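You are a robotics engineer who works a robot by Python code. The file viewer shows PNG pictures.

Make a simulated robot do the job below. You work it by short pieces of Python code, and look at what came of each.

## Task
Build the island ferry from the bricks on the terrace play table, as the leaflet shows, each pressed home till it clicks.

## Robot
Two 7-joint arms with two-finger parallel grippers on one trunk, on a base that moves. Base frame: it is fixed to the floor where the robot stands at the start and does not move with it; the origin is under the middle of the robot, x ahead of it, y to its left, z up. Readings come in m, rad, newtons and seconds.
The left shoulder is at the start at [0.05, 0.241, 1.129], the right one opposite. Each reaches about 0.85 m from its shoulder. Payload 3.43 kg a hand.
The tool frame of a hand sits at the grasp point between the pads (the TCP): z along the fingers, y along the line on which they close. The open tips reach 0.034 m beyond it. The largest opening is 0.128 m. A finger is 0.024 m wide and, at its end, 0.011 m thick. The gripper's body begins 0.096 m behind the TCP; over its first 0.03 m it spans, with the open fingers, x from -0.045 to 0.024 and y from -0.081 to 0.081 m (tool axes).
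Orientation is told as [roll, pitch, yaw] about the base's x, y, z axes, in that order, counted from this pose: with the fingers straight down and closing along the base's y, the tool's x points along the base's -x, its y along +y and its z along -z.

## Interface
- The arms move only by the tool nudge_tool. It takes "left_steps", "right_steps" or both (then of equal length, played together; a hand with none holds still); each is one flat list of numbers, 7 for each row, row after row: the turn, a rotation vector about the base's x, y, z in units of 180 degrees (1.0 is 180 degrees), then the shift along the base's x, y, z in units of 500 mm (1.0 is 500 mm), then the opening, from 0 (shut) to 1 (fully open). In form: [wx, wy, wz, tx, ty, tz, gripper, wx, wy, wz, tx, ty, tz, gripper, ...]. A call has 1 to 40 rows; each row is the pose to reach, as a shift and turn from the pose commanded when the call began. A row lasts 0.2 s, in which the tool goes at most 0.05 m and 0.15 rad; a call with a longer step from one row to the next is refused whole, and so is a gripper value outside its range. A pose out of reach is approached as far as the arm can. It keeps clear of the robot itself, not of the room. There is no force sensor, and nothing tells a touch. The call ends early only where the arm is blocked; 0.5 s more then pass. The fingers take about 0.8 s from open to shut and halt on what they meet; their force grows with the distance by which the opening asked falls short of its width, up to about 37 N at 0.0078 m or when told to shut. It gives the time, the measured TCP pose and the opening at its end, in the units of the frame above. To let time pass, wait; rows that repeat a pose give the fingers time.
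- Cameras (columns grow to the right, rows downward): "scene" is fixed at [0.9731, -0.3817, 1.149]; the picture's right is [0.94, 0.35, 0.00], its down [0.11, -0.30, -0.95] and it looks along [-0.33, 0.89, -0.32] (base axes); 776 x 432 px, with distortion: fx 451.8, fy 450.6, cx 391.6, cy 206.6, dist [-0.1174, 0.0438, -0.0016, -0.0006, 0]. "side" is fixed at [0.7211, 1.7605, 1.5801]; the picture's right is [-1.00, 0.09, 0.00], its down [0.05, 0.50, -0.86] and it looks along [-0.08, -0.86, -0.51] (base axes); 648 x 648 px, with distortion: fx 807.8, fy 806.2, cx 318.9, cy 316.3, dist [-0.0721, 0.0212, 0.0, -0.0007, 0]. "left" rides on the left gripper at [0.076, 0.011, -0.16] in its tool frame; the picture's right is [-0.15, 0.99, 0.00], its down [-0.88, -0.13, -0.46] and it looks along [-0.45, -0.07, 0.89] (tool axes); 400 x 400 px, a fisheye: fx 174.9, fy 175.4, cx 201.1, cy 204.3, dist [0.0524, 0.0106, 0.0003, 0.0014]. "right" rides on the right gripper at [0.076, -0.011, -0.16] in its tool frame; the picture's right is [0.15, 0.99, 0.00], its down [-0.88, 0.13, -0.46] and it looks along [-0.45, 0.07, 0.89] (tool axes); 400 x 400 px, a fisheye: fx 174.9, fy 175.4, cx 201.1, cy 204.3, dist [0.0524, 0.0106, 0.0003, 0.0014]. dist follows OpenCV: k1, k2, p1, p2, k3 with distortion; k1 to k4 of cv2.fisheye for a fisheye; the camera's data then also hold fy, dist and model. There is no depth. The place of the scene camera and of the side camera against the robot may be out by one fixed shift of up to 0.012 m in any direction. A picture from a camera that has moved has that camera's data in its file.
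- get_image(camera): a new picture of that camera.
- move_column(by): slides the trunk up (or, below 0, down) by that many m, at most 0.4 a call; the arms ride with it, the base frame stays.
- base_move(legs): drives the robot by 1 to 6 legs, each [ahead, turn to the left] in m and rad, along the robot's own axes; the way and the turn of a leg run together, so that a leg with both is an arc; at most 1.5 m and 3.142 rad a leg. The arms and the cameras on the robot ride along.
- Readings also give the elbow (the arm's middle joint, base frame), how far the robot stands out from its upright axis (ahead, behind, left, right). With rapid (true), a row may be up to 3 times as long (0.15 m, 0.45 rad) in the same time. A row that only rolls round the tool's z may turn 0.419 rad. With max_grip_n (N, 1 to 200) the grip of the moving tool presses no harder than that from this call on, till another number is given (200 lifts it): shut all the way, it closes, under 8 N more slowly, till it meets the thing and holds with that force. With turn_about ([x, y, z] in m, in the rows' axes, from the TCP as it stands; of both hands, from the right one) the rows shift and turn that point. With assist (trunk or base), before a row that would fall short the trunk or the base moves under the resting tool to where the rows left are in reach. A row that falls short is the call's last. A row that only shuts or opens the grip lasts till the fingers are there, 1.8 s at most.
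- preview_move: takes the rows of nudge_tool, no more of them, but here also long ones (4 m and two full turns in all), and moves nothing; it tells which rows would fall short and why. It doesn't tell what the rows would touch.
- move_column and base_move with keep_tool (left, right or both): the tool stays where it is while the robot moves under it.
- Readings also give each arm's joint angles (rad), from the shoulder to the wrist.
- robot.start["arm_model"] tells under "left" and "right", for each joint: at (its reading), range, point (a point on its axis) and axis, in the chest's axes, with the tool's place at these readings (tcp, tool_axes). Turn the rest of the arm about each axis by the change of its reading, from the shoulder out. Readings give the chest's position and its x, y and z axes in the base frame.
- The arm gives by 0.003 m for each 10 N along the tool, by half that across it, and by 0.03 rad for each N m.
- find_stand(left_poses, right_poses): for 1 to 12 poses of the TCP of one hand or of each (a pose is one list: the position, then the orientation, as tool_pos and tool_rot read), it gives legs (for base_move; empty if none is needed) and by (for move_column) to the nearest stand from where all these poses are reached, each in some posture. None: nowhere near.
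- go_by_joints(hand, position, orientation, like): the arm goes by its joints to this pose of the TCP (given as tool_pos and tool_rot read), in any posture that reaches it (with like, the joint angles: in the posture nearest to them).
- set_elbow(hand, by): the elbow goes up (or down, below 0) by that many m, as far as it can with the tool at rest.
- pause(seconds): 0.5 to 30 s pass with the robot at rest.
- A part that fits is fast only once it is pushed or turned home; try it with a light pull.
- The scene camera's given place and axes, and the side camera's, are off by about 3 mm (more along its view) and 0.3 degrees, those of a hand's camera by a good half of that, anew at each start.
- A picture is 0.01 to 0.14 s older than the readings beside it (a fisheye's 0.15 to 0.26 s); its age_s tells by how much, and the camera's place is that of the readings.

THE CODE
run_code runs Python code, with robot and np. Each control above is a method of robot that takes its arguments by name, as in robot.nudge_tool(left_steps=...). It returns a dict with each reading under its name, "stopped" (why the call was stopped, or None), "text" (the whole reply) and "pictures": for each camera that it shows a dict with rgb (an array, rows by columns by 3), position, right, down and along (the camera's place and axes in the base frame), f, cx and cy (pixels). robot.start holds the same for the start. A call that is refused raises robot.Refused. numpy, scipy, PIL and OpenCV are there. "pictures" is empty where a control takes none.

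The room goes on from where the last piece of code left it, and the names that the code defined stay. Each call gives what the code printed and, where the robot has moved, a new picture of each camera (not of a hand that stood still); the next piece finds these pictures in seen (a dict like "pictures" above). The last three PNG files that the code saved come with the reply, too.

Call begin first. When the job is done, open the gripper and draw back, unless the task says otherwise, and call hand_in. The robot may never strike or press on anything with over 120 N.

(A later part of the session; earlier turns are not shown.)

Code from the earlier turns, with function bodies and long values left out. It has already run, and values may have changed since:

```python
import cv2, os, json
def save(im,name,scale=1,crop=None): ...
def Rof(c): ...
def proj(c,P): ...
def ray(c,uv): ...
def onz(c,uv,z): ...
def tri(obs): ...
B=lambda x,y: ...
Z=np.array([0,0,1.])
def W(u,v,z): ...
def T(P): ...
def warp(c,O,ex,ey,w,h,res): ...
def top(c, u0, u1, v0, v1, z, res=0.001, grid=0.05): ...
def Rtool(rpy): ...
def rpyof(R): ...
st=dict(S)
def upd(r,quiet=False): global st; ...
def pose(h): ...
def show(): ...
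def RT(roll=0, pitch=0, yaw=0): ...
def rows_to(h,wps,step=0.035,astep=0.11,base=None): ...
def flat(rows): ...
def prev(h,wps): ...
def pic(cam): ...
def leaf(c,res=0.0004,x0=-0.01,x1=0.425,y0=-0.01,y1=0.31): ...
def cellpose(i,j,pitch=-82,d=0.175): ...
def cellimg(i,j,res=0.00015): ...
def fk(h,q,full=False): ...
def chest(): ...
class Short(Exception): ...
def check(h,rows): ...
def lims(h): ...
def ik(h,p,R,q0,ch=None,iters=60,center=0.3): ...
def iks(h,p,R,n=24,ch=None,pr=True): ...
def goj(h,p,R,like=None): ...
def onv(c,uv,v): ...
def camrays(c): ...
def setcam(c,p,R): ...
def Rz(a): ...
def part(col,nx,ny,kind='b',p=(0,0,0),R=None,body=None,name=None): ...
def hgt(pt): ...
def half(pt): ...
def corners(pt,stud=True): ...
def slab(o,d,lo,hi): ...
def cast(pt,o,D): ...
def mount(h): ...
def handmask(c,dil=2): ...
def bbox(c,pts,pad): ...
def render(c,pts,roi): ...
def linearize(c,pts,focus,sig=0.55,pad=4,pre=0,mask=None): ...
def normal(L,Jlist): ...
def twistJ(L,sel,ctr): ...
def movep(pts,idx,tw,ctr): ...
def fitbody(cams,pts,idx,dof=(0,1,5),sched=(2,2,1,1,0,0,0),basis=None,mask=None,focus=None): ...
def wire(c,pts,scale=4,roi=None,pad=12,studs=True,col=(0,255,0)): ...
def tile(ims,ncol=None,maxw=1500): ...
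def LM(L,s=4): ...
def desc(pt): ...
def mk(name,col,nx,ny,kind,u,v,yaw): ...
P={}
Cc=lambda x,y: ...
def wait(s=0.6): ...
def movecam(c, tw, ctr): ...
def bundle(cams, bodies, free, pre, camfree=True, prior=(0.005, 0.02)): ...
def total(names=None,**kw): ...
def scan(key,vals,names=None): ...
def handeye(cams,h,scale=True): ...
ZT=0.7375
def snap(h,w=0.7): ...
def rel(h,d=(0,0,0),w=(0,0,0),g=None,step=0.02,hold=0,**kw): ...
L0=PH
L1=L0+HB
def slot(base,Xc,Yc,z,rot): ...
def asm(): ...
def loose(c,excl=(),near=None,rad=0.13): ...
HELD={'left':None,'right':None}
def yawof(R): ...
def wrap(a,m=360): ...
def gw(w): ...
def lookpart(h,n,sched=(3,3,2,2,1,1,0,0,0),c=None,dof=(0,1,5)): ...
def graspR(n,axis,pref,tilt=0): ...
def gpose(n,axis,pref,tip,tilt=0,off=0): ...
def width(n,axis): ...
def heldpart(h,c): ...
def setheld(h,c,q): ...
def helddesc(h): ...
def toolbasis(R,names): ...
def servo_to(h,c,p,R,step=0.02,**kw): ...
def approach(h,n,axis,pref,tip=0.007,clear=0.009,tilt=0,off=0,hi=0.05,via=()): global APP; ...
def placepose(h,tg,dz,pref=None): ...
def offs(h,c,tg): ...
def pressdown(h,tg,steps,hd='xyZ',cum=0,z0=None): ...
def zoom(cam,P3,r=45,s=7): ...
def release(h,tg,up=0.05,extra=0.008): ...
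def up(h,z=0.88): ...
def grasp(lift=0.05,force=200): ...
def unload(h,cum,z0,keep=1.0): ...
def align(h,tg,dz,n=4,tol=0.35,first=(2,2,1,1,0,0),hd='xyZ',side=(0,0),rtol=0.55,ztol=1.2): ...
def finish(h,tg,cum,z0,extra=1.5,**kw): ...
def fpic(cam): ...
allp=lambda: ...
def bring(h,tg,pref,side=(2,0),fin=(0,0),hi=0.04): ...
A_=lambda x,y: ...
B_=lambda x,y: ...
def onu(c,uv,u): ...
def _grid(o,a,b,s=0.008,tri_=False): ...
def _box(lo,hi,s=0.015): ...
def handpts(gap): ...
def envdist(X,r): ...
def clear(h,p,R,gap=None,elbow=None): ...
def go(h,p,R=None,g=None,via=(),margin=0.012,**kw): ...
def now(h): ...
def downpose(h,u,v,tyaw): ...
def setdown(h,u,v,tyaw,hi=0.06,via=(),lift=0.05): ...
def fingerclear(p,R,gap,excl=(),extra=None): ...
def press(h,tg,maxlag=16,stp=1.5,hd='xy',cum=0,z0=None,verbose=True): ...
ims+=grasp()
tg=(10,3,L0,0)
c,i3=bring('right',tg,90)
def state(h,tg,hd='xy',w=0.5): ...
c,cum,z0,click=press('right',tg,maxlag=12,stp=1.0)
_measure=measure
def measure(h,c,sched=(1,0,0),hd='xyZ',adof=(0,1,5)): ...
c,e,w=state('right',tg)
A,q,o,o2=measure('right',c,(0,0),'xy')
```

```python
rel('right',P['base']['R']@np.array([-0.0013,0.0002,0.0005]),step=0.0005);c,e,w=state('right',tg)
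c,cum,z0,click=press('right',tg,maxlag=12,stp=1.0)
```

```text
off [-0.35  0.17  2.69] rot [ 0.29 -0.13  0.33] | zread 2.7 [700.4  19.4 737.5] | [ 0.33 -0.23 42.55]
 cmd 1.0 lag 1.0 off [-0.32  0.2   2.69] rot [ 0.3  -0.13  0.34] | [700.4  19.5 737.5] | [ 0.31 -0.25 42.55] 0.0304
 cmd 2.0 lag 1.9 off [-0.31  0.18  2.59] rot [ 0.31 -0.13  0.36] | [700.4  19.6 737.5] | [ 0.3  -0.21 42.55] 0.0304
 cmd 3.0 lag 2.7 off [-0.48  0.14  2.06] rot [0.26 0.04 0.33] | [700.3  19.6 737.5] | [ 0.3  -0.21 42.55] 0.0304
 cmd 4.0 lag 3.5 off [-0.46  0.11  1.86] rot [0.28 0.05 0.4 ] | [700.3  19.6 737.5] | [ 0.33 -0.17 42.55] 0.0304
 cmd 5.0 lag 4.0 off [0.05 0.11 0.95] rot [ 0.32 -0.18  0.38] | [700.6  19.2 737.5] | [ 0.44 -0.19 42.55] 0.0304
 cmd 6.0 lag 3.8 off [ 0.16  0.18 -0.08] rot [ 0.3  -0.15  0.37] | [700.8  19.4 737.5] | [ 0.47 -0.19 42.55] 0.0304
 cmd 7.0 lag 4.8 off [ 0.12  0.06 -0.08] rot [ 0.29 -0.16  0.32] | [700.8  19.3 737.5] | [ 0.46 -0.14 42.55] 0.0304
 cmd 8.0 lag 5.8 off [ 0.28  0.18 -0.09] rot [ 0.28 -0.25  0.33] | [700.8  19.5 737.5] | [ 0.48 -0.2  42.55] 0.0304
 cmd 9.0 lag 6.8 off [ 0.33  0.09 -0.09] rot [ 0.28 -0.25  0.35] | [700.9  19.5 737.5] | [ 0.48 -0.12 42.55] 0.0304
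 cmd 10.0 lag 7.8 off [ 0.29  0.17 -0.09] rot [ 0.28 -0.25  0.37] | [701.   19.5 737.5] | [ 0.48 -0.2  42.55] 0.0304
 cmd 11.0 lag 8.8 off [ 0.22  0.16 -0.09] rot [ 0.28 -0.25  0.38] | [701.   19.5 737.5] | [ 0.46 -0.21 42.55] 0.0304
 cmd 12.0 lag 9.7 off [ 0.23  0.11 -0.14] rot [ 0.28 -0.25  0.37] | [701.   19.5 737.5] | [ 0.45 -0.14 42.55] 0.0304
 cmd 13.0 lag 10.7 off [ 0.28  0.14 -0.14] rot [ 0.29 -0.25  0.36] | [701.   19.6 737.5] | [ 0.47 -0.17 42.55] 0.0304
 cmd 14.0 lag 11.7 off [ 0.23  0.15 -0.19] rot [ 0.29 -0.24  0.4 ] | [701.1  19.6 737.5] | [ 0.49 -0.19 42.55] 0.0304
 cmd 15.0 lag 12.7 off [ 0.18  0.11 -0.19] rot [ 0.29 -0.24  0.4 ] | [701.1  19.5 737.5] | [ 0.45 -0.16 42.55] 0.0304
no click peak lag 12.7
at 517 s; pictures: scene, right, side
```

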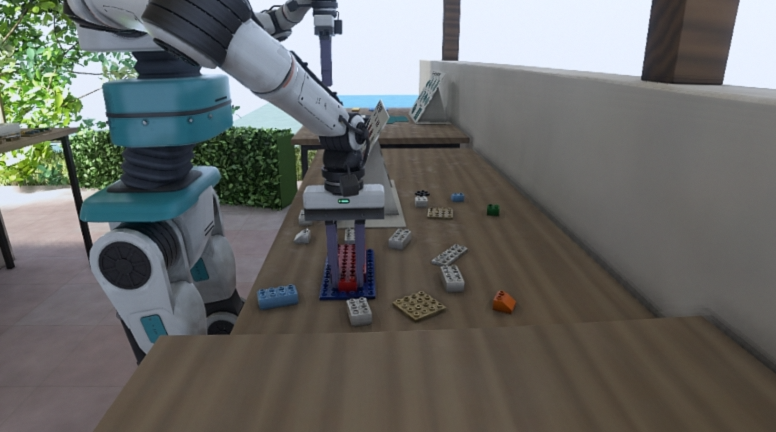

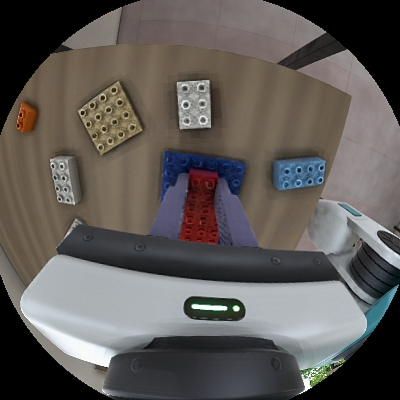

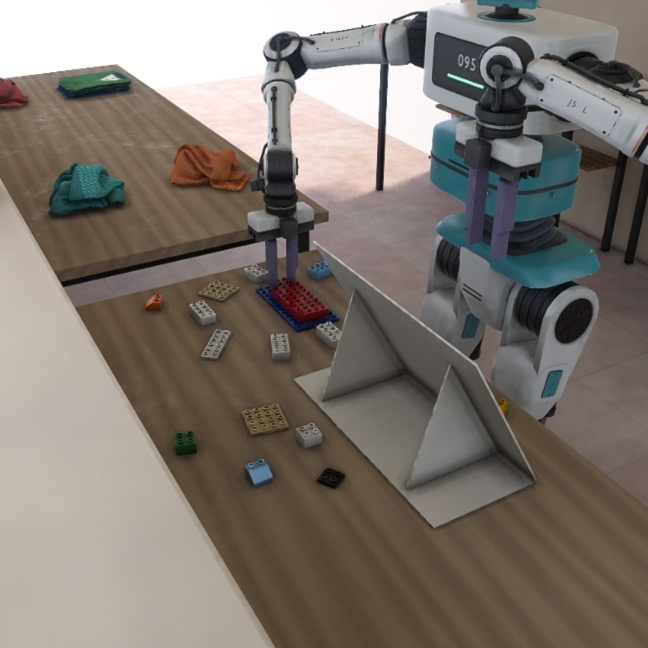

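```python
lib5=r'''
def seat(h,tg,maxlag=14.5,bias=(0,0),hd='xy',push=(0,0),firm=3):
    """touch down, correct sideways under light contact, press home"""
    z0=pose(h)[0][2];cum=0;fix=0;home=0;last=None
    while True:
        stp=1.5;r=rel(h,-Z*stp/1000,step=0.002);cum+=stp
        c=snap(h,0.5);A,q,o,o2=measure(h,c,(1,0,0),hd);e,w=offs(h,c,tg);lag=cum-(z0-pose(h)[0][2])*1000
        print(' cmd %.1f lag %.1f'%(cum,lag),'off',e.round(2),'rot',w.round(2),(HELD[h]['p']*1000).round(2),st[h+'_finger_gap'])
        while e[2]>3.0 and e[2]<5.5 and lag<3.5 and fix<4 and (np.abs(e[:2]-bias).max()>0.45 or (fix==0 and np.any(push))) and (lag>0.3 or e[2]<4.5):
            d=np.array(bias)-e[:2]+np.array(push);fix+=1;rel(h,P['base']['R']@np.r_[d,0]/1000,step=0.0005)
            c=snap(h,0.5);A,q,o,o2=measure(h,c,(1,0,0),hd);e,w=offs(h,c,tg);lag=cum-(z0-pose(h)[0][2])*1000
            print('   slid',d.round(2),'lag %.1f'%lag,'off',e.round(2),'rot',w.round(2))
        if e[2]<1.0 and last is not None and abs(last-e[2])<0.6: home+=1
        last=e[2]
        if home>=firm or r['stopped'] or lag>maxlag or e[2]<-2.5: break
    ok=e[2]<1.0 and home>=1
    print('HOME' if ok else 'NOT home','z %.2f lag %.1f'%(e[2],lag))
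    return c,cum,z0,ok
def build(h,tg,pref,side,push=(0,0),maxlag=14.5,hi=0.04,**kw):
    global cum,z0,c
    c,i3=bring(h,tg,pref,side=side,hi=hi);e,w=offs(h,c,tg)
    if np.abs(e[:2]).max()<1.0:
        c,cum,z0,ok=seat(h,tg,maxlag,push=push,**kw)
        if ok: unload(h,cum,z0);c,A,o=release(h,tg);i3.append(wire(c,A,pad=5,studs=False))
    return i3
def bring(h,tg,pref,side=(2,0),fin=(0,0),hi=0.04):
    p,R=placepose(h,tg,hi,pref);go(h,p+P['base']['R']@np.r_[side,0]/1000,R)
    c,i2=align(h,tg,0.03,n=3,side=side,tol=1.0,ztol=2)
    c,i2=align(h,tg,0.008,n=2,first=(1,0,0),side=side,tol=0.8)
    c,i3=align(h,tg,0.007,n=5,first=(1,0,0),side=fin,tol=0.45,ztol=1.5);return c,i3
'''
exec(lib5)
unload('right',cum,z0,keep=0);c,A,o=release('right',tg);ims=[wire(c,A,pad=5,studs=False)]
up('right',0.86)
print(fingerclear(*gpose('w1','y',70,0.007),0.05,['w1']))
ims+=approach('right','w1','y',70);print(now('right'))
ims+=grasp(0.07);tg=(3,4,L1,0)
ims+=build('right',tg,90,(0,0))
save(tile(ims),'a.png')
```

```text
released r22 base uvz [700.25  18.65 737.5 ] rpy [  0.     0.   -90.93] 0.31
{'w3': 48.4, 'base': 52.9, 'w26': 70.1}
hi w1 uvz [809.45 159.16 737.5 ] rpy [ 0.    0.   67.17] 0.44
lo w1 uvz [810.21 158.72 737.5 ] rpy [ 0.    0.   67.11] 0.65
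{'leaf': 0.024, 'wall': 0.308, 'ntab': 0.336, 'forearm': 0.06}
 at grasp err [ 0.4 -0.2 -0. ] [0.03 0.1  0.12]
 gap 0.0305
 pred held w1 xyz [ 0.03 -0.   43.02] yaw 0.12 pitch -0.03 roll 0.10
 fit  held w1 xyz [-0.19 -0.05 43.02] yaw 0.50 pitch -0.03 roll 0.10 0.66 gap 0.0305
 off XYZ [ 1.01  0.6  38.28] rot [ 0.05  0.36 -0.05] | uvz [700.26  17.91 737.5 ] rpy [  0.     0.   -91.02] | w1 xyz [-0.02 -0.22 43.02] yaw 0.15 pitch -0.03 roll 0.10 0.33
 off XYZ [ 0.05  0.47 30.76] rot [ 0.06  0.33 -0.  ] | uvz [700.09  18.65 737.5 ] rpy [  0.     0.   -91.02] | w1 xyz [-0.03 -0.17 43.02] yaw 0.18 pitch -0.03 roll 0.10 0.49
 off XYZ [ 0.06  0.54 30.76] rot [ 0.06  0.33 -0.03] | uvz [700.08  18.64 737.5 ] rpy [  0.     0.   -91.01] | w1 xyz [-0.02 -0.16 43.02] yaw 0.17 pitch -0.03 roll 0.10 0.43
 off XYZ [0.26 0.6  8.12] rot [ 0.02  0.33 -0.26] | uvz [700.08  17.89 737.5 ] rpy [  0.    0.  -90.9] | w1 xyz [ 0.   -0.23 43.02] yaw -0.00 pitch -0.03 roll 0.10 0.44
 off XYZ [0.37 0.77 8.17] rot [ 0.02  0.33 -0.26] | uvz [700.03  17.93 737.5 ] rpy [  0.     0.   -90.85] | w1 xyz [-0.02 -0.22 43.02] yaw 0.06 pitch -0.03 roll 0.10 0.43
 off XYZ [-0.88 -0.26  7.4 ] rot [ 0.01  0.3  -0.2 ] | uvz [700.22  18.61 737.5 ] rpy [  0.     0.   -90.91] | w1 xyz [-0.07 -0.23 43.02] yaw 0.06 pitch -0.03 roll 0.10 0.39
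 off XYZ [ 0.46 -0.4   6.54] rot [-0.02  0.36 -0.23] | uvz [700.22  18.44 737.5 ] rpy [  0.     0.   -90.89] | w1 xyz [-0.01 -0.23 43.02] yaw 0.02 pitch -0.03 roll 0.10 0.4
 off XYZ [ 0.26 -0.36  6.54] rot [-0.02  0.36 -0.18] | uvz [700.14  18.37 737.5 ] rpy [  0.     0.   -90.88] | w1 xyz [-0.05 -0.25 43.02] yaw 0.08 pitch -0.03 roll 0.10 0.41
 cmd 1.5 lag 1.6 off [-0.94 -0.2   6.79] rot [-0.    0.36 -0.18] [-0.05 -0.22 43.02] 0.0305
 cmd 3.0 lag 2.0 off [-0.75 -0.23  5.12] rot [-0.06  0.33 -0.21] [-0.05 -0.2  43.02] 0.0305
   slid [0.75 0.23] lag 2.1 off [ 0.61 -0.44  5.39] rot [-0.06  0.34 -0.15]
   slid [-0.61  0.44] lag 2.1 off [ 0.57 -0.44  5.38] rot [-0.06  0.34 -0.15]
   slid [-0.57  0.44] lag 1.5 off [-0.48 -0.42  4.77] rot [-0.02  0.32 -0.19]
   slid [0.48 0.42] lag 2.4 off [0.62 0.56 5.48] rot [-0.01  0.34 -0.19]
 cmd 4.5 lag 0.9 off [-0.49  0.52  3.12] rot [-0.09  0.32 -0.16] [-0.03 -0.22 43.02] 0.0305
 cmd 6.0 lag 2.0 off [-0.6  -0.09  2.42] rot [0.   0.41 0.14] [-0.04 -0.23 43.02] 0.0305
 cmd 7.5 lag 3.2 off [-0.65 -0.1   2.08] rot [0.   0.27 0.14] [-0.03 -0.25 43.02] 0.0305
 cmd 9.0 lag 4.6 off [-0.63 -0.11  1.87] rot [-0.07  0.24  0.15] [-0.03 -0.25 43.02] 0.0305
 cmd 10.5 lag 6.0 off [-0.64 -0.11  1.81] rot [-0.07  0.23  0.14] [-0.03 -0.23 43.02] 0.0305
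 cmd 12.0 lag 7.8 off [-0.72  0.02  2.67] rot [-0.1   0.24  0.15] [-0.05 -0.24 43.02] 0.0305
 cmd 13.5 lag 9.1 off [-0.76  0.08  2.51] rot [-0.33  0.05  0.16] [-0.06 -0.26 43.02] 0.0305
 cmd 15.0 lag 10.5 off [-0.71 -0.06  1.84] rot [-0.09  0.04  0.2 ] [-0.07 -0.26 43.02] 0.0305
 cmd 16.5 lag 11.1 off [-0.79  0.14  0.69] rot [-0.16  0.04  0.13] [-0.04 -0.21 43.02] 0.0305
 cmd 18.0 lag 12.6 off [-0.86  0.22  0.58] rot [-0.13  0.1   0.16] [-0.03 -0.18 43.02] 0.0305
 cmd 19.5 lag 14.1 off [-0.86  0.21  0.54] rot [-0.14  0.11  0.17] [-0.04 -0.18 43.02] 0.0305
 cmd 21.0 lag 15.6 off [-0.88  0.24  0.54] rot [-0.14  0.11  0.15] [-0.05 -0.17 43.02] 0.0305
HOME z 0.54 lag 15.6
released w1 base uvz [700.21  17.93 737.5 ] rpy [  0.     0.   -91.34] 0.45
at 563 s; pictures: scene, right, side, a.png
```

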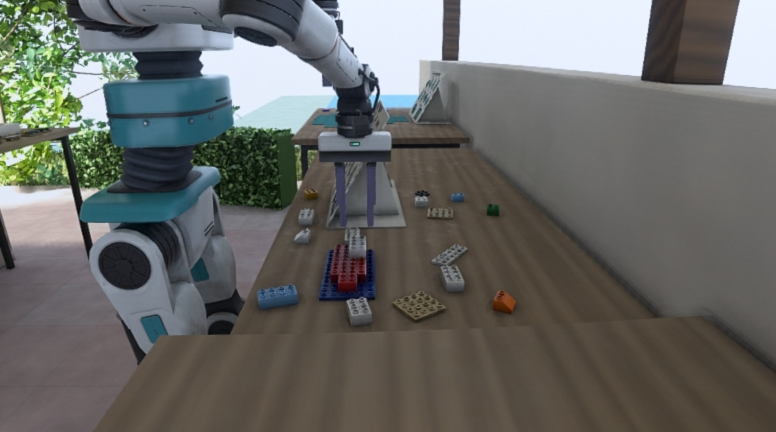

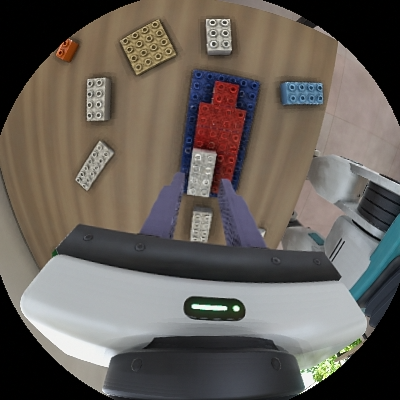

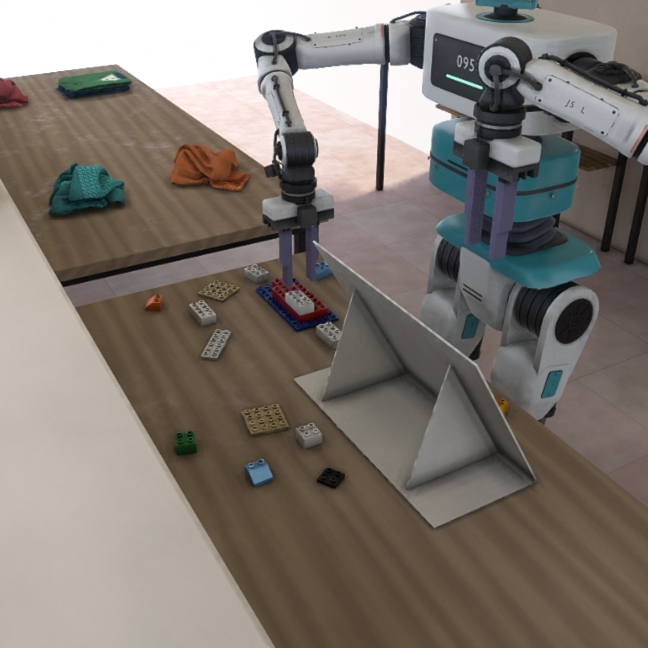

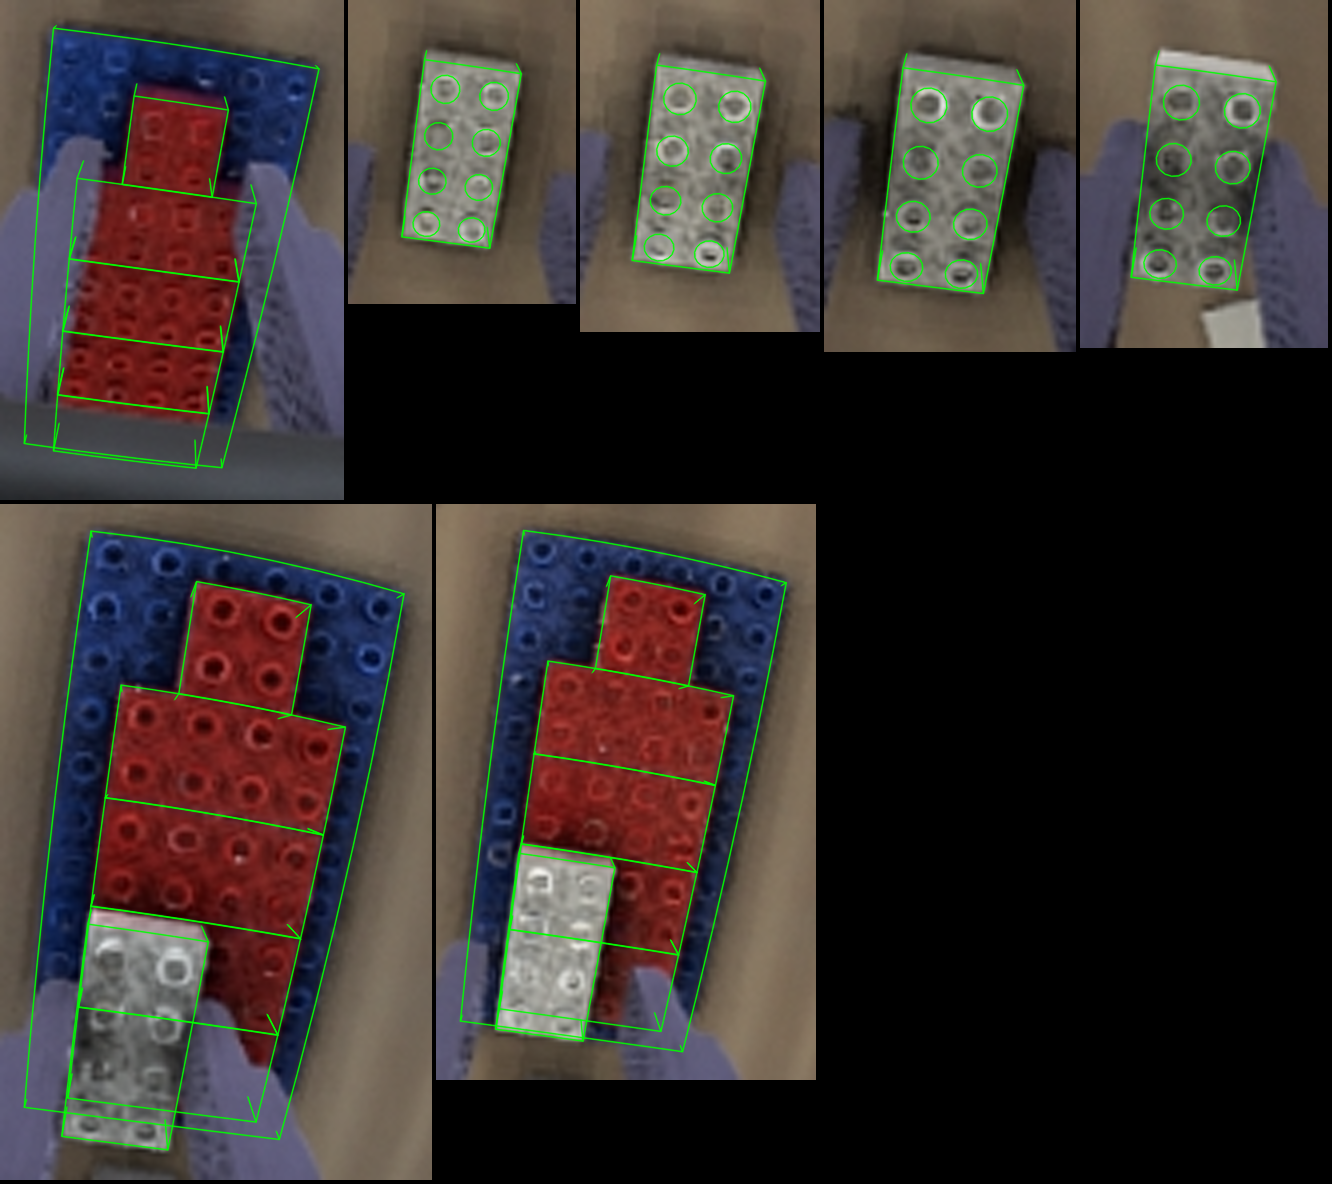

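```python
def verify(cams,names=None,dof=(2,),show_=True):
    ims=[]
    for ci,c in enumerate(cams):
        A=asm();pts=A+loose(c,[],A[0]['p'],0.17);ia=list(range(len(A)))
        fitbody([c],pts,ia,dof=(0,1,2,3,4,5) if 'h' in c else (0,1,5),sched=(1,1,0,0,0));res={}
        for i in ia[1:]:
            if names and A[i]['name'] not in names: continue
            p0,R_=A[i]['p'].copy(),A[i]['R'].copy();o=fitbody([c],pts,[i],dof=dof,sched=(1,0,0,0))
            if o: res[A[i]['name']]='%.1f(%.1f)'%((A[i]['p']-p0)[2]*1000,o['sd'][list(dof).index(2)]*1000)
            A[i]['p'],A[i]['R']=p0,R_
        print(c.get('h',ci),res);ims.append(wire(c,A,scale=6 if 'h' not in c else 5,pad=5,studs=False))
        x0,y0,x1,y1=bbox(c,A,5);s=6 if 'h' not in c else 5;ims.append(cv2.resize(np.ascontiguousarray(c['rgb'][y0:y1,x0:x1]),None,fx=s,fy=s,interpolation=cv2.INTER_CUBIC))
    return ims
go('right',W(0.82,0.04,0.88),RT(0,-20,30));go('right',W(0.86,0.03,0.85),RT(0,-35,0))
go('right',W(0.77,0.03,0.87),RT(0,-40,0))
c=snap('right');save(tile(verify([c,fpic('scene'),fpic('side')])),'a.png')
```

```text
right {'r2': '0.2(0.1)', 'r1': '0.4(0.2)', 'r3': '-0.2(0.1)', 'r4': '-0.0(0.1)', 'r22': '0.2(0.1)', 'w1': '-0.1(0.1)'}
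1 {'r2': '0.6(0.4)', 'r1': '0.3(0.6)', 'r3': '0.6(0.3)', 'r4': '0.2(0.2)', 'r22': '0.4(0.2)', 'w1': '-0.4(0.3)'}
2 {'r2': '-1.7(0.4)', 'r1': '0.5(0.3)', 'r3': '0.3(0.3)', 'r4': '0.2(0.2)', 'r22': '0.4(0.3)', 'w1': '0.4(0.1)'}
at 569 s; pictures: scene, right, side
```

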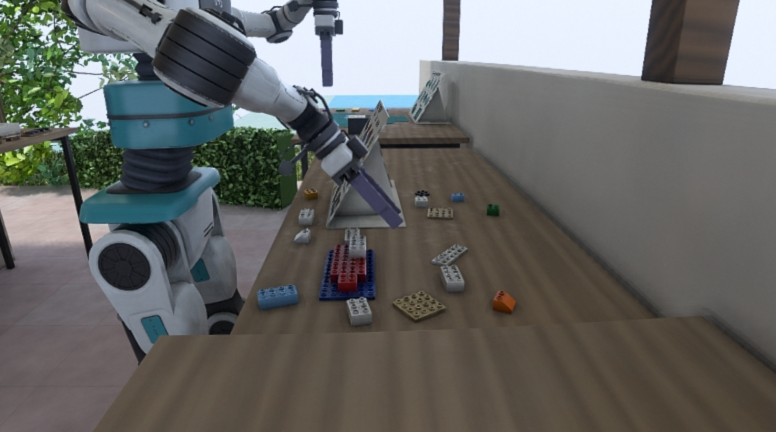

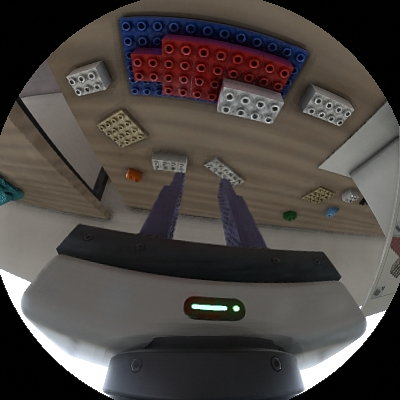

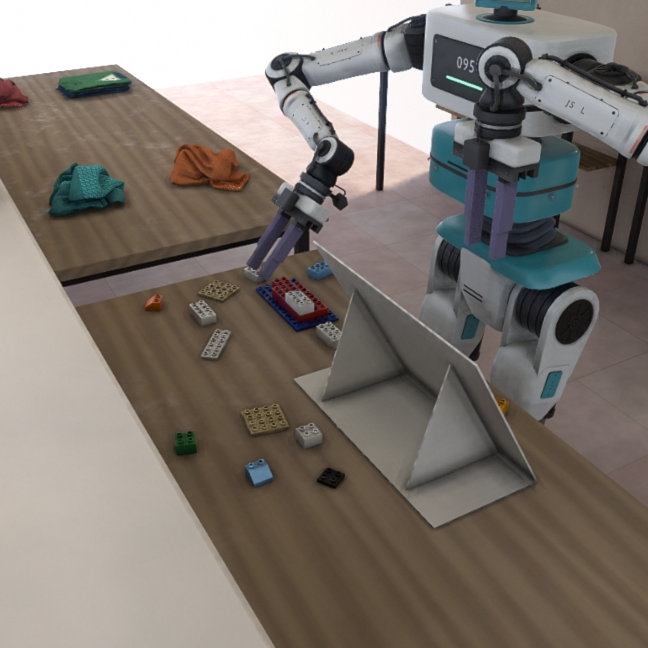

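```python
lib5=lib5.replace("def seat(","def meas2(h,c,tg,hd):\n    _measure(h,c,(1,0,0),'',(0,1,2,5));zv=offs(h,c,tg)[0][2];measure(h,c,(1,0,0),hd);e,w=offs(h,c,tg);return e,w,zv\ndef seat(")
lib5=lib5.replace("A,q,o,o2=measure(h,c,(1,0,0),hd);e,w=offs(h,c,tg);lag","e,w,zv=meas2(h,c,tg,hd);lag").replace("'off',e.round(2),'rot'","'zv %.2f'%zv,'off',e.round(2),'rot'")
lib5=lib5.replace("if e[2]<1.0 and last is not None and abs(last-e[2])<0.6: home+=1\n        last=e[2]","if e[2]<1.2 and last is not None and abs(last-zv)<0.4: home+=1\n        last=zv").replace("ok=e[2]<1.0","ok=e[2]<1.2")
exec(lib5)
go('right',W(0.86,-0.02,0.87),RT(0,0,0))
print(fingerclear(*gpose('w4','x',0,0.007),0.08,['w4']))
ims=approach('right','w4','x',0,clear=0.008);print(now('right'))
ims+=grasp(0.07);tg=(3,2,L1,0)
p,R=placepose('right',tg,0,0);print(fingerclear(p,R,0.074,['w4']),clear('right',p,R,0.074))
ims+=build('right',tg,0,(0,-2))
save(tile(ims),'a.png')
```

```text
{'w26': 12.3, 't1': 35.7, 'os': 54.2}
hi w4 uvz [888.08 -30.49 737.5 ] rpy [  0.     0.   -89.54] 0.41
lo w4 uvz [887.53 -30.59 737.5 ] rpy [  0.     0.   -90.31] 0.48
{'leaf': 0.219, 'wall': 0.266, 'ntab': 0.161, 'forearm': 0.258}
 at grasp err [-1.   0.9  0.6] [-0.03 -0.22  0.49]
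 at grasp err [ 0.1  0.1 -1. ] [-0.23  0.22  0.02]
 at grasp err [-0.3 -0.3  1.6] [ 0.34  0.01 -0.01]
 gap 0.0624
 pred held w4 xyz [ 0.22  0.   41.38] yaw -90.01 pitch -0.13 roll 0.31
 fit  held w4 xyz [ 0.19 -0.16 41.38] yaw -89.65 pitch -0.13 roll 0.31 0.51 gap 0.0624
{'r3': 1.2, 'r1': 4.9, 'r2': 5.2} {'leaf': 0.108, 'wall': 0.469, 'ntab': 0.256}
 off XYZ [-3.81 -4.09 39.96] rot [ 0.05  0.3  -0.39] | uvz [700.54  17.06 737.5 ] rpy [  0.     0.   -91.41] | w4 xyz [ 0.32 -0.16 41.38] yaw -89.90 pitch -0.13 roll 0.31 0.42
 off XYZ [-0.43 -1.07 30.18] rot [ 0.08  0.31 -0.44] | uvz [700.41  17.74 737.5 ] rpy [  0.     0.   -91.36] | w4 xyz [ 0.38 -0.21 41.38] yaw -89.92 pitch -0.13 roll 0.31 0.38
 off XYZ [-0.46 -1.01 30.18] rot [ 0.09  0.31 -0.44] | uvz [700.39  17.67 737.5 ] rpy [  0.     0.   -91.37] | w4 xyz [ 0.38 -0.22 41.38] yaw -89.92 pitch -0.13 roll 0.31 0.41
 off XYZ [ 0.6  -2.18  9.15] rot [ 0.03  0.35 -0.41] | uvz [700.54  17.3  737.5 ] rpy [  0.     0.   -91.34] | w4 xyz [ 0.37 -0.15 41.38] yaw -89.84 pitch -0.13 roll 0.31 0.47
 off XYZ [ 0.69 -1.93  9.15] rot [ 0.03  0.35 -0.43] | uvz [700.34  17.32 737.5 ] rpy [  0.     0.   -91.36] | w4 xyz [ 0.37 -0.13 41.38] yaw -89.87 pitch -0.13 roll 0.31 0.48
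 off XYZ [-0.84 -0.05  5.72] rot [ 0.07  0.31 -0.4 ] | uvz [700.86  17.41 737.5 ] rpy [  0.     0.   -91.43] | w4 xyz [ 0.4  -0.16 41.38] yaw -89.84 pitch -0.13 roll 0.31 0.49
 off XYZ [ 0.37 -0.12  7.82] rot [ 0.07  0.3  -0.47] | uvz [701.59  16.99 737.5 ] rpy [  0.    0.  -91.3] | w4 xyz [ 0.33 -0.13 41.38] yaw -89.82 pitch -0.13 roll 0.31 0.48
 cmd 1.5 lag -0.2 zv 4.95 off [ 0.16 -0.15  6.25] rot [ 0.12  0.28 -0.44] [ 0.39 -0.13 41.38] 0.0624
 cmd 3.0 lag -0.8 zv 3.22 off [ 0.22 -0.15  4.67] rot [ 0.07  0.28 -0.41] [ 0.41 -0.15 41.38] 0.0624
 cmd 4.5 lag 1.4 zv 2.68 off [-0.44 -0.36  4.71] rot [0.04 0.31 0.05] [ 0.41 -0.15 41.38] 0.0624
 cmd 6.0 lag 2.5 zv 2.41 off [-0.39 -0.48  4.35] rot [0.04 0.28 0.15] [ 0.41 -0.19 41.38] 0.0624
   slid [0.39 0.48] lag 2.5 zv 2.38 off [-0.38 -0.49  4.35] rot [0.04 0.28 0.15]
   slid [0.38 0.49] lag 3.0 zv 2.06 off [-0.4  -0.35  4.29] rot [0.02 0.31 0.17]
 cmd 7.5 lag 4.5 zv 2.23 off [-0.34 -0.5   4.28] rot [-0.    0.38  0.23] [ 0.43 -0.18 41.38] 0.0624
 cmd 9.0 lag 5.8 zv 1.95 off [-0.41 -0.34  4.07] rot [-0.02  0.31  0.13] [ 0.45 -0.17 41.38] 0.0624
 cmd 10.5 lag 7.2 zv 1.82 off [-0.37 -0.35  3.97] rot [-0.02  0.31  0.13] [ 0.43 -0.16 41.38] 0.0624
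 cmd 12.0 lag 8.6 zv 1.69 off [-0.32 -0.45  3.87] rot [-0.02  0.3   0.22] [ 0.41 -0.17 41.38] 0.0624
 cmd 13.5 lag 9.2 zv 1.49 off [-0.26 -0.28  3.37] rot [-0.02  0.29  0.19] [ 0.44 -0.17 41.38] 0.0624
 cmd 15.0 lag 6.6 zv -0.70 off [-0.29 -0.11  0.27] rot [0.07 0.28 0.15] [ 0.43 -0.15 41.38] 0.0624
 cmd 16.5 lag 8.0 zv -0.80 off [-0.32 -0.06  0.22] rot [0.07 0.24 0.18] [ 0.4  -0.12 41.38] 0.0624
 cmd 18.0 lag 9.4 zv -1.03 off [-0.44 -0.26  0.42] rot [0.03 0.   0.15] [ 0.4  -0.13 41.38] 0.0624
 cmd 19.5 lag 10.9 zv -0.92 off [-0.39 -0.26  0.43] rot [0.04 0.06 0.17] [ 0.41 -0.13 41.38] 0.0624
HOME z 0.43 lag 10.9
released w4 base uvz [701.46  16.46 737.5 ] rpy [  0.     0.   -91.98] 0.42
at 610 s; pictures: scene, right, side, a.png
```

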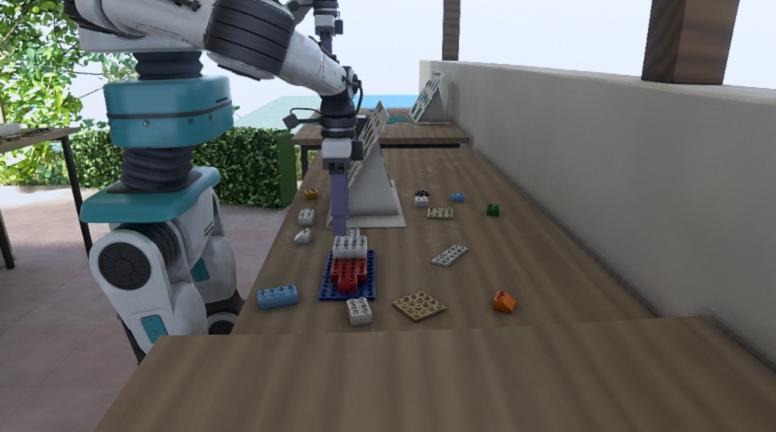

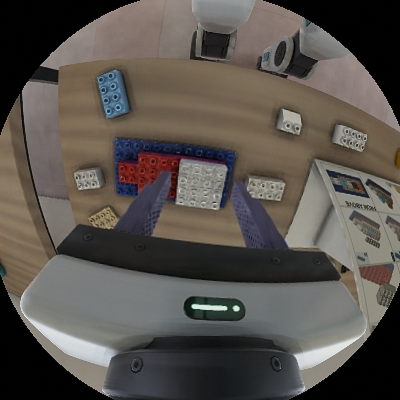

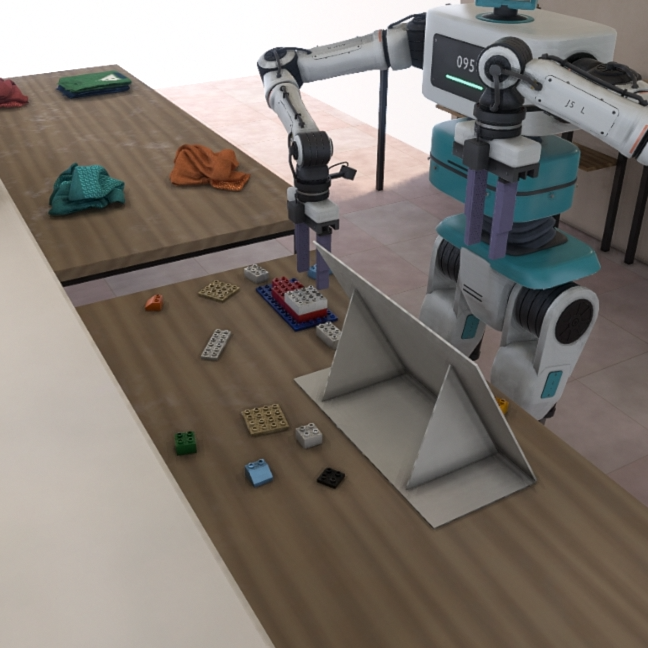

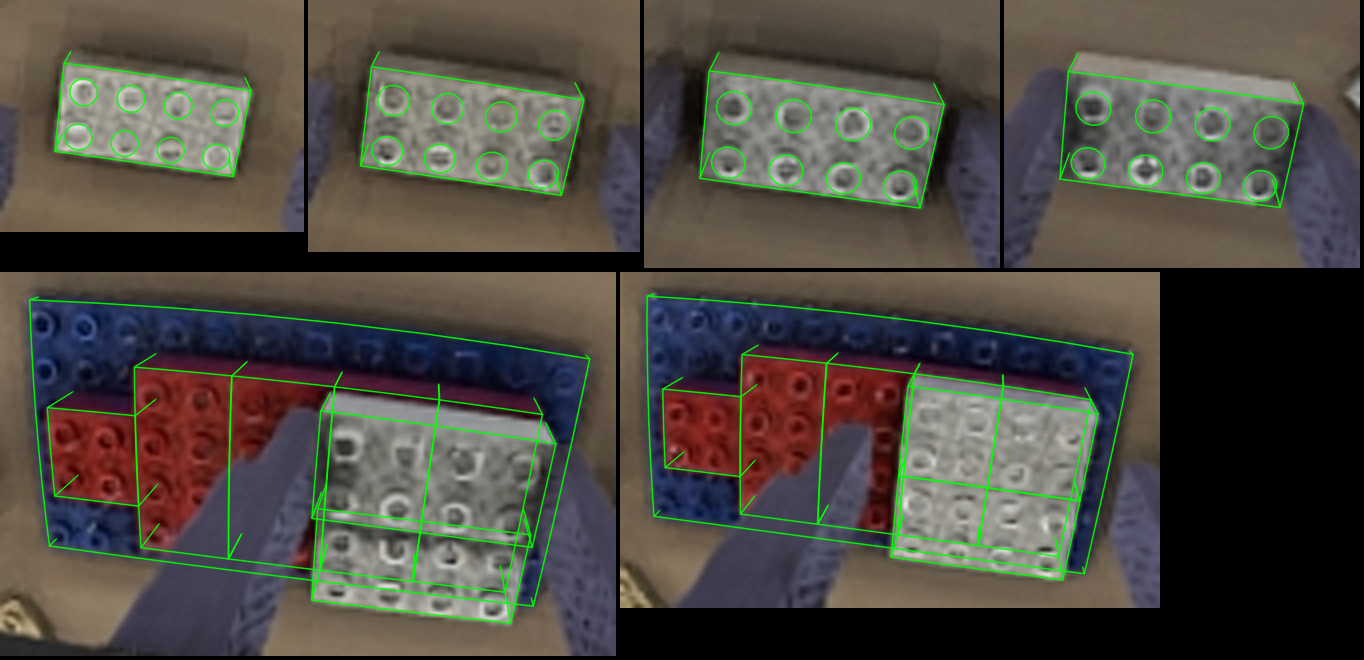

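```python
up('right',0.87);go('right',W(0.70,0.10,0.87),RT(0,0,90))
print(fingerclear(*gpose('w3','y',90,0.007),0.05,['w3']))
ims=approach('right','w3','y',90,tip=0.0075);print(now('right'))
ims+=grasp(0.08);tg=(7,4,L1,0)
p,R=placepose('right',tg,0,90);print(fingerclear(p,R,0.04,['w3']),clear('right',p,R,0.04))
ims+=build('right',tg,90,(2,0))
save(tile(ims),'a.png')
```

```text
{'base': 45.8, 'ws': 57.4, 'r2': 62.0}
hi w3 uvz [704.98 170.4  737.5 ] rpy [ 0.    0.   90.14] 0.46
lo w3 uvz [704.61 170.81 737.5 ] rpy [ 0.    0.   90.32] 0.57
{'leaf': 0.039, 'wall': 0.424, 'ntab': 0.35, 'forearm': 0.08}
 at grasp err [-0.   0.   0.3] [-0.15 -0.4   0.19]
 gap 0.0306
 pred held w3 xyz [ 0.19 -0.   43.23] yaw 0.19 pitch 0.30 roll -0.30
 fit  held w3 xyz [ 0.18 -0.37 43.23] yaw 0.34 pitch 0.30 roll -0.30 0.73 gap 0.0306
{'r3': 2.9, 'r4': 2.9, 'w4': 19.7} {'leaf': 0.211, 'wall': 0.41, 'ntab': 0.211}
 off XYZ [ 1.72 -2.11 39.76] rot [ 0.25 -0.02 -0.55] | uvz [701.02  16.85 737.5 ] rpy [  0.     0.   -91.94] | w3 xyz [ 0.26 -0.33 43.23] yaw 0.24 pitch 0.30 roll -0.30 0.4
 off XYZ [ 2.35 -0.34 31.36] rot [-0.25 -0.02 -0.25] | uvz [701.74  16.47 737.5 ] rpy [  0.     0.   -91.94] | w3 xyz [ 0.25 -0.43 43.23] yaw -0.01 pitch 0.30 roll -0.30 0.41
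 off XYZ [ 2.41 -0.34 31.36] rot [-0.25 -0.03 -0.21] | uvz [701.76  16.47 737.5 ] rpy [  0.     0.   -91.95] | w3 xyz [ 0.24 -0.42 43.23] yaw 0.02 pitch 0.30 roll -0.30 0.39
 off XYZ [2.2  0.23 6.52] rot [-0.27 -0.01  0.1 ] | uvz [701.39  16.37 737.5 ] rpy [  0.     0.   -92.11] | w3 xyz [ 0.29 -0.36 43.23] yaw 0.19 pitch 0.30 roll -0.30 0.44
 off XYZ [2.29 0.34 6.57] rot [-0.27 -0.01  0.01] | uvz [701.3   16.43 737.5 ] rpy [  0.    0.  -92.1] | w3 xyz [ 0.32 -0.39 43.23] yaw 0.12 pitch 0.30 roll -0.30 0.45
 off XYZ [-0.66  0.51  7.69] rot [-0.29  0.01 -0.25] | uvz [701.25  15.86 737.5 ] rpy [  0.     0.   -91.96] | w3 xyz [ 0.27 -0.42 43.23] yaw -0.08 pitch 0.30 roll -0.30 0.5
 off XYZ [0.29 0.38 6.96] rot [-0.24 -0.02  0.12] | uvz [701.43  16.38 737.5 ] rpy [  0.     0.   -92.05] | w3 xyz [ 0.14 -0.33 43.23] yaw 0.27 pitch 0.30 roll -0.30 0.46
 cmd 1.5 lag 0.4 zv 4.21 off [0.4  0.34 6.24] rot [-0.25  0.02  0.11] [ 0.14 -0.31 43.23] 0.0306
 cmd 3.0 lag 0.5 zv 2.80 off [0.34 0.33 4.42] rot [-0.28 -0.02  0.18] [ 0.21 -0.3  43.23] 0.0306
 cmd 4.5 lag 1.4 zv 2.69 off [-0.31  0.06  3.89] rot [-0.18 -0.12  0.17] [ 0.26 -0.29 43.23] 0.0306
 cmd 6.0 lag 2.7 zv 2.16 off [-0.18  0.07  3.68] rot [-0.18 -0.14  0.27] [ 0.31 -0.3  43.23] 0.0306
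 cmd 7.5 lag 4.0 zv 1.93 off [-0.19  0.08  3.52] rot [-0.18 -0.14  0.23] [ 0.28 -0.29 43.23] 0.0306
 cmd 9.0 lag 5.4 zv 1.64 off [-0.15  0.09  3.42] rot [-0.18 -0.15  0.26] [ 0.34 -0.27 43.23] 0.0306
 cmd 10.5 lag 6.9 zv 1.48 off [-0.25  0.02  2.82] rot [-0.25 -0.23  0.3 ] [ 0.38 -0.28 43.23] 0.0306
 cmd 12.0 lag 8.2 zv 1.42 off [-0.31  0.03  2.66] rot [-0.26 -0.25  0.26] [ 0.31 -0.28 43.23] 0.0306
 cmd 13.5 lag 7.1 zv -0.90 off [-0.15  0.07  0.71] rot [-0.25 -0.26  0.35] [ 0.35 -0.29 43.23] 0.0306
 cmd 15.0 lag 8.2 zv -1.06 off [-0.25  0.    0.31] rot [-0.25 -0.25  0.39] [ 0.3  -0.29 43.23] 0.0306
 cmd 16.5 lag 9.7 zv -1.09 off [-0.24 -0.    0.31] rot [-0.25 -0.24  0.4 ] [ 0.29 -0.28 43.23] 0.0306
 cmd 18.0 lag 11.2 zv -1.24 off [-0.14  0.08  0.31] rot [-0.26 -0.17  0.35] [ 0.33 -0.28 43.23] 0.0306
HOME z 0.31 lag 11.2
released w3 base uvz [702.09  16.3  737.5 ] rpy [  0.     0.   -92.36] 0.45
at 648 s; pictures: scene, right, side, a.png
```

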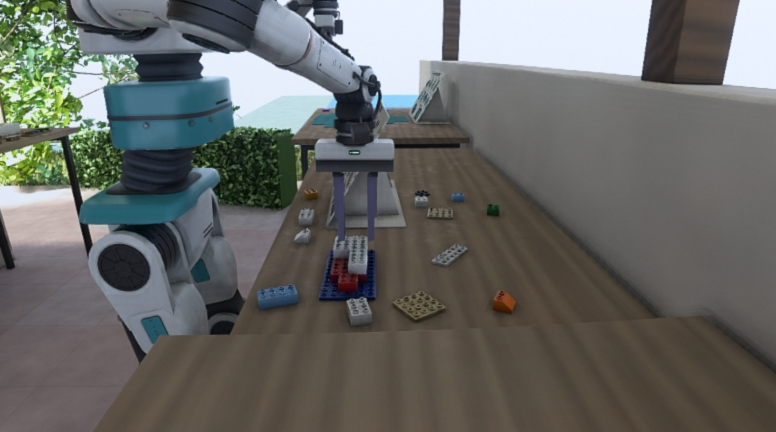

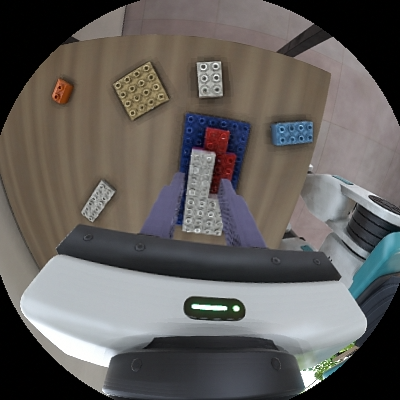

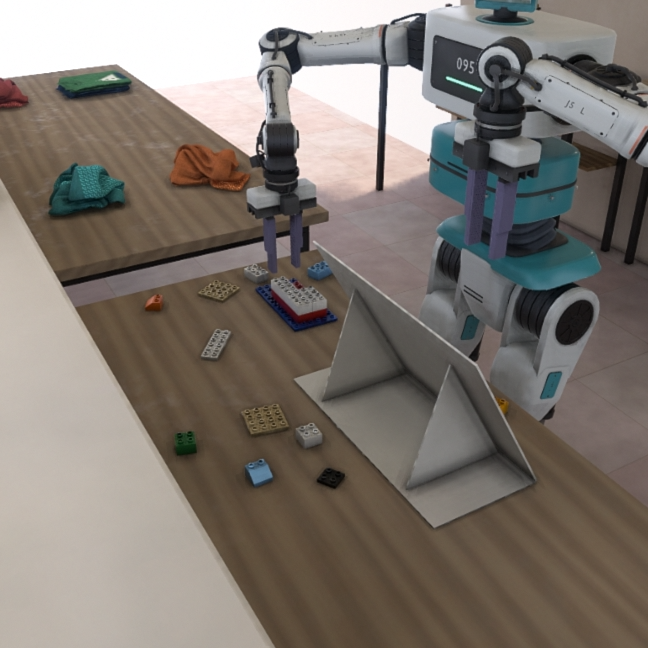

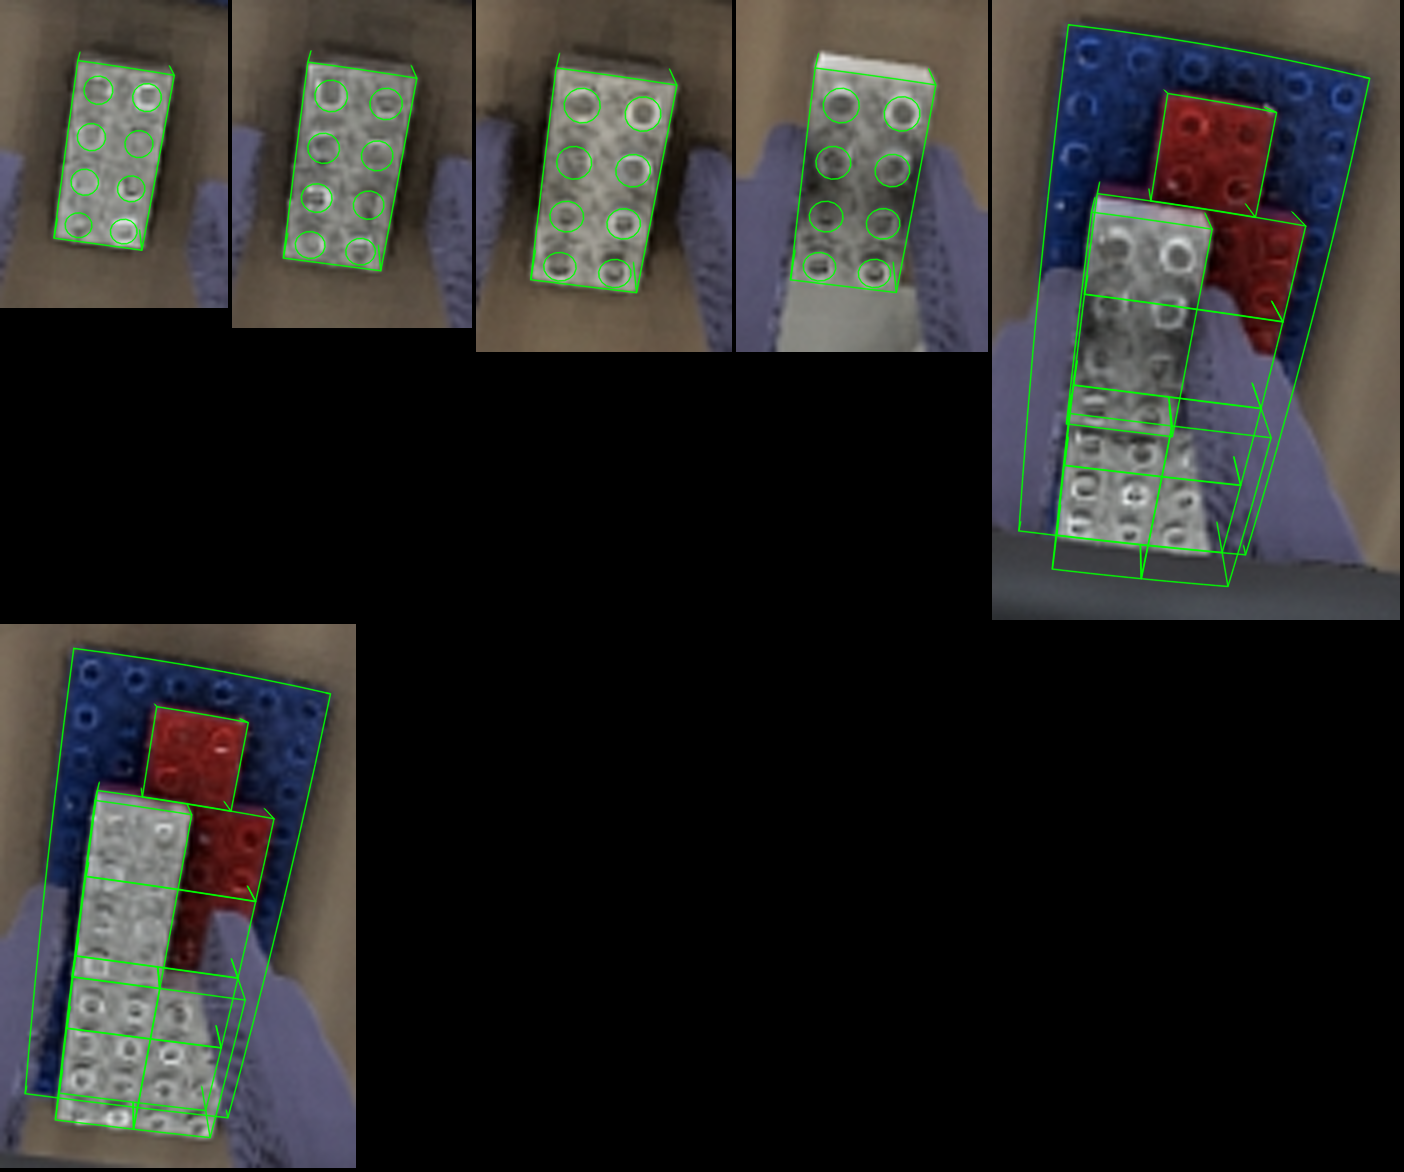

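```python
up('right',0.87);go('right',W(0.61,0.18,0.87),RT(0,0,90))
ims=approach('right','w2','y',90,tip=0.0200,clear=0.004,hi=0.04);print(now('right'))
ims+=grasp(0.012);print(now('right'))
save(tile(ims+[zoom('scene',W(0.595,0.317,0.78),30,10)]),'a.png')
```

```text
hi w2 uvz [588.1  315.48 737.5 ] rpy [ 0.    0.   90.76] 0.47
lo w2 uvz [587.62 314.67 737.5 ] rpy [ 0.    0.   90.91] 0.67
{'leaf': 0.032, 'wall': 0.539, 'ntab': 0.484, 'forearm': 0.144}
 at grasp err [-0.3 -0.9  1. ] [ 0.09 -0.16 -0.  ]
 at grasp err [-0.1  0.4 -0.9] [-0.08  0.25  0.15]
 at grasp err [ 0.2 -0.3  0. ] [ 0.11 -0.23 -0.01]
 gap 0.0245
 pred held w2 xyz [ 0.33 -0.   55.97] yaw -0.01 pitch -0.00 roll -0.26
 fit  held w2 xyz [ 0.23 -0.45 55.97] yaw -0.15 pitch -0.00 roll -0.26 0.63 gap 0.0245
{'leaf': 0.041, 'wall': 0.54, 'ntab': 0.485, 'forearm': 0.145}
at 660 s; pictures: scene, right, side, a.png
```

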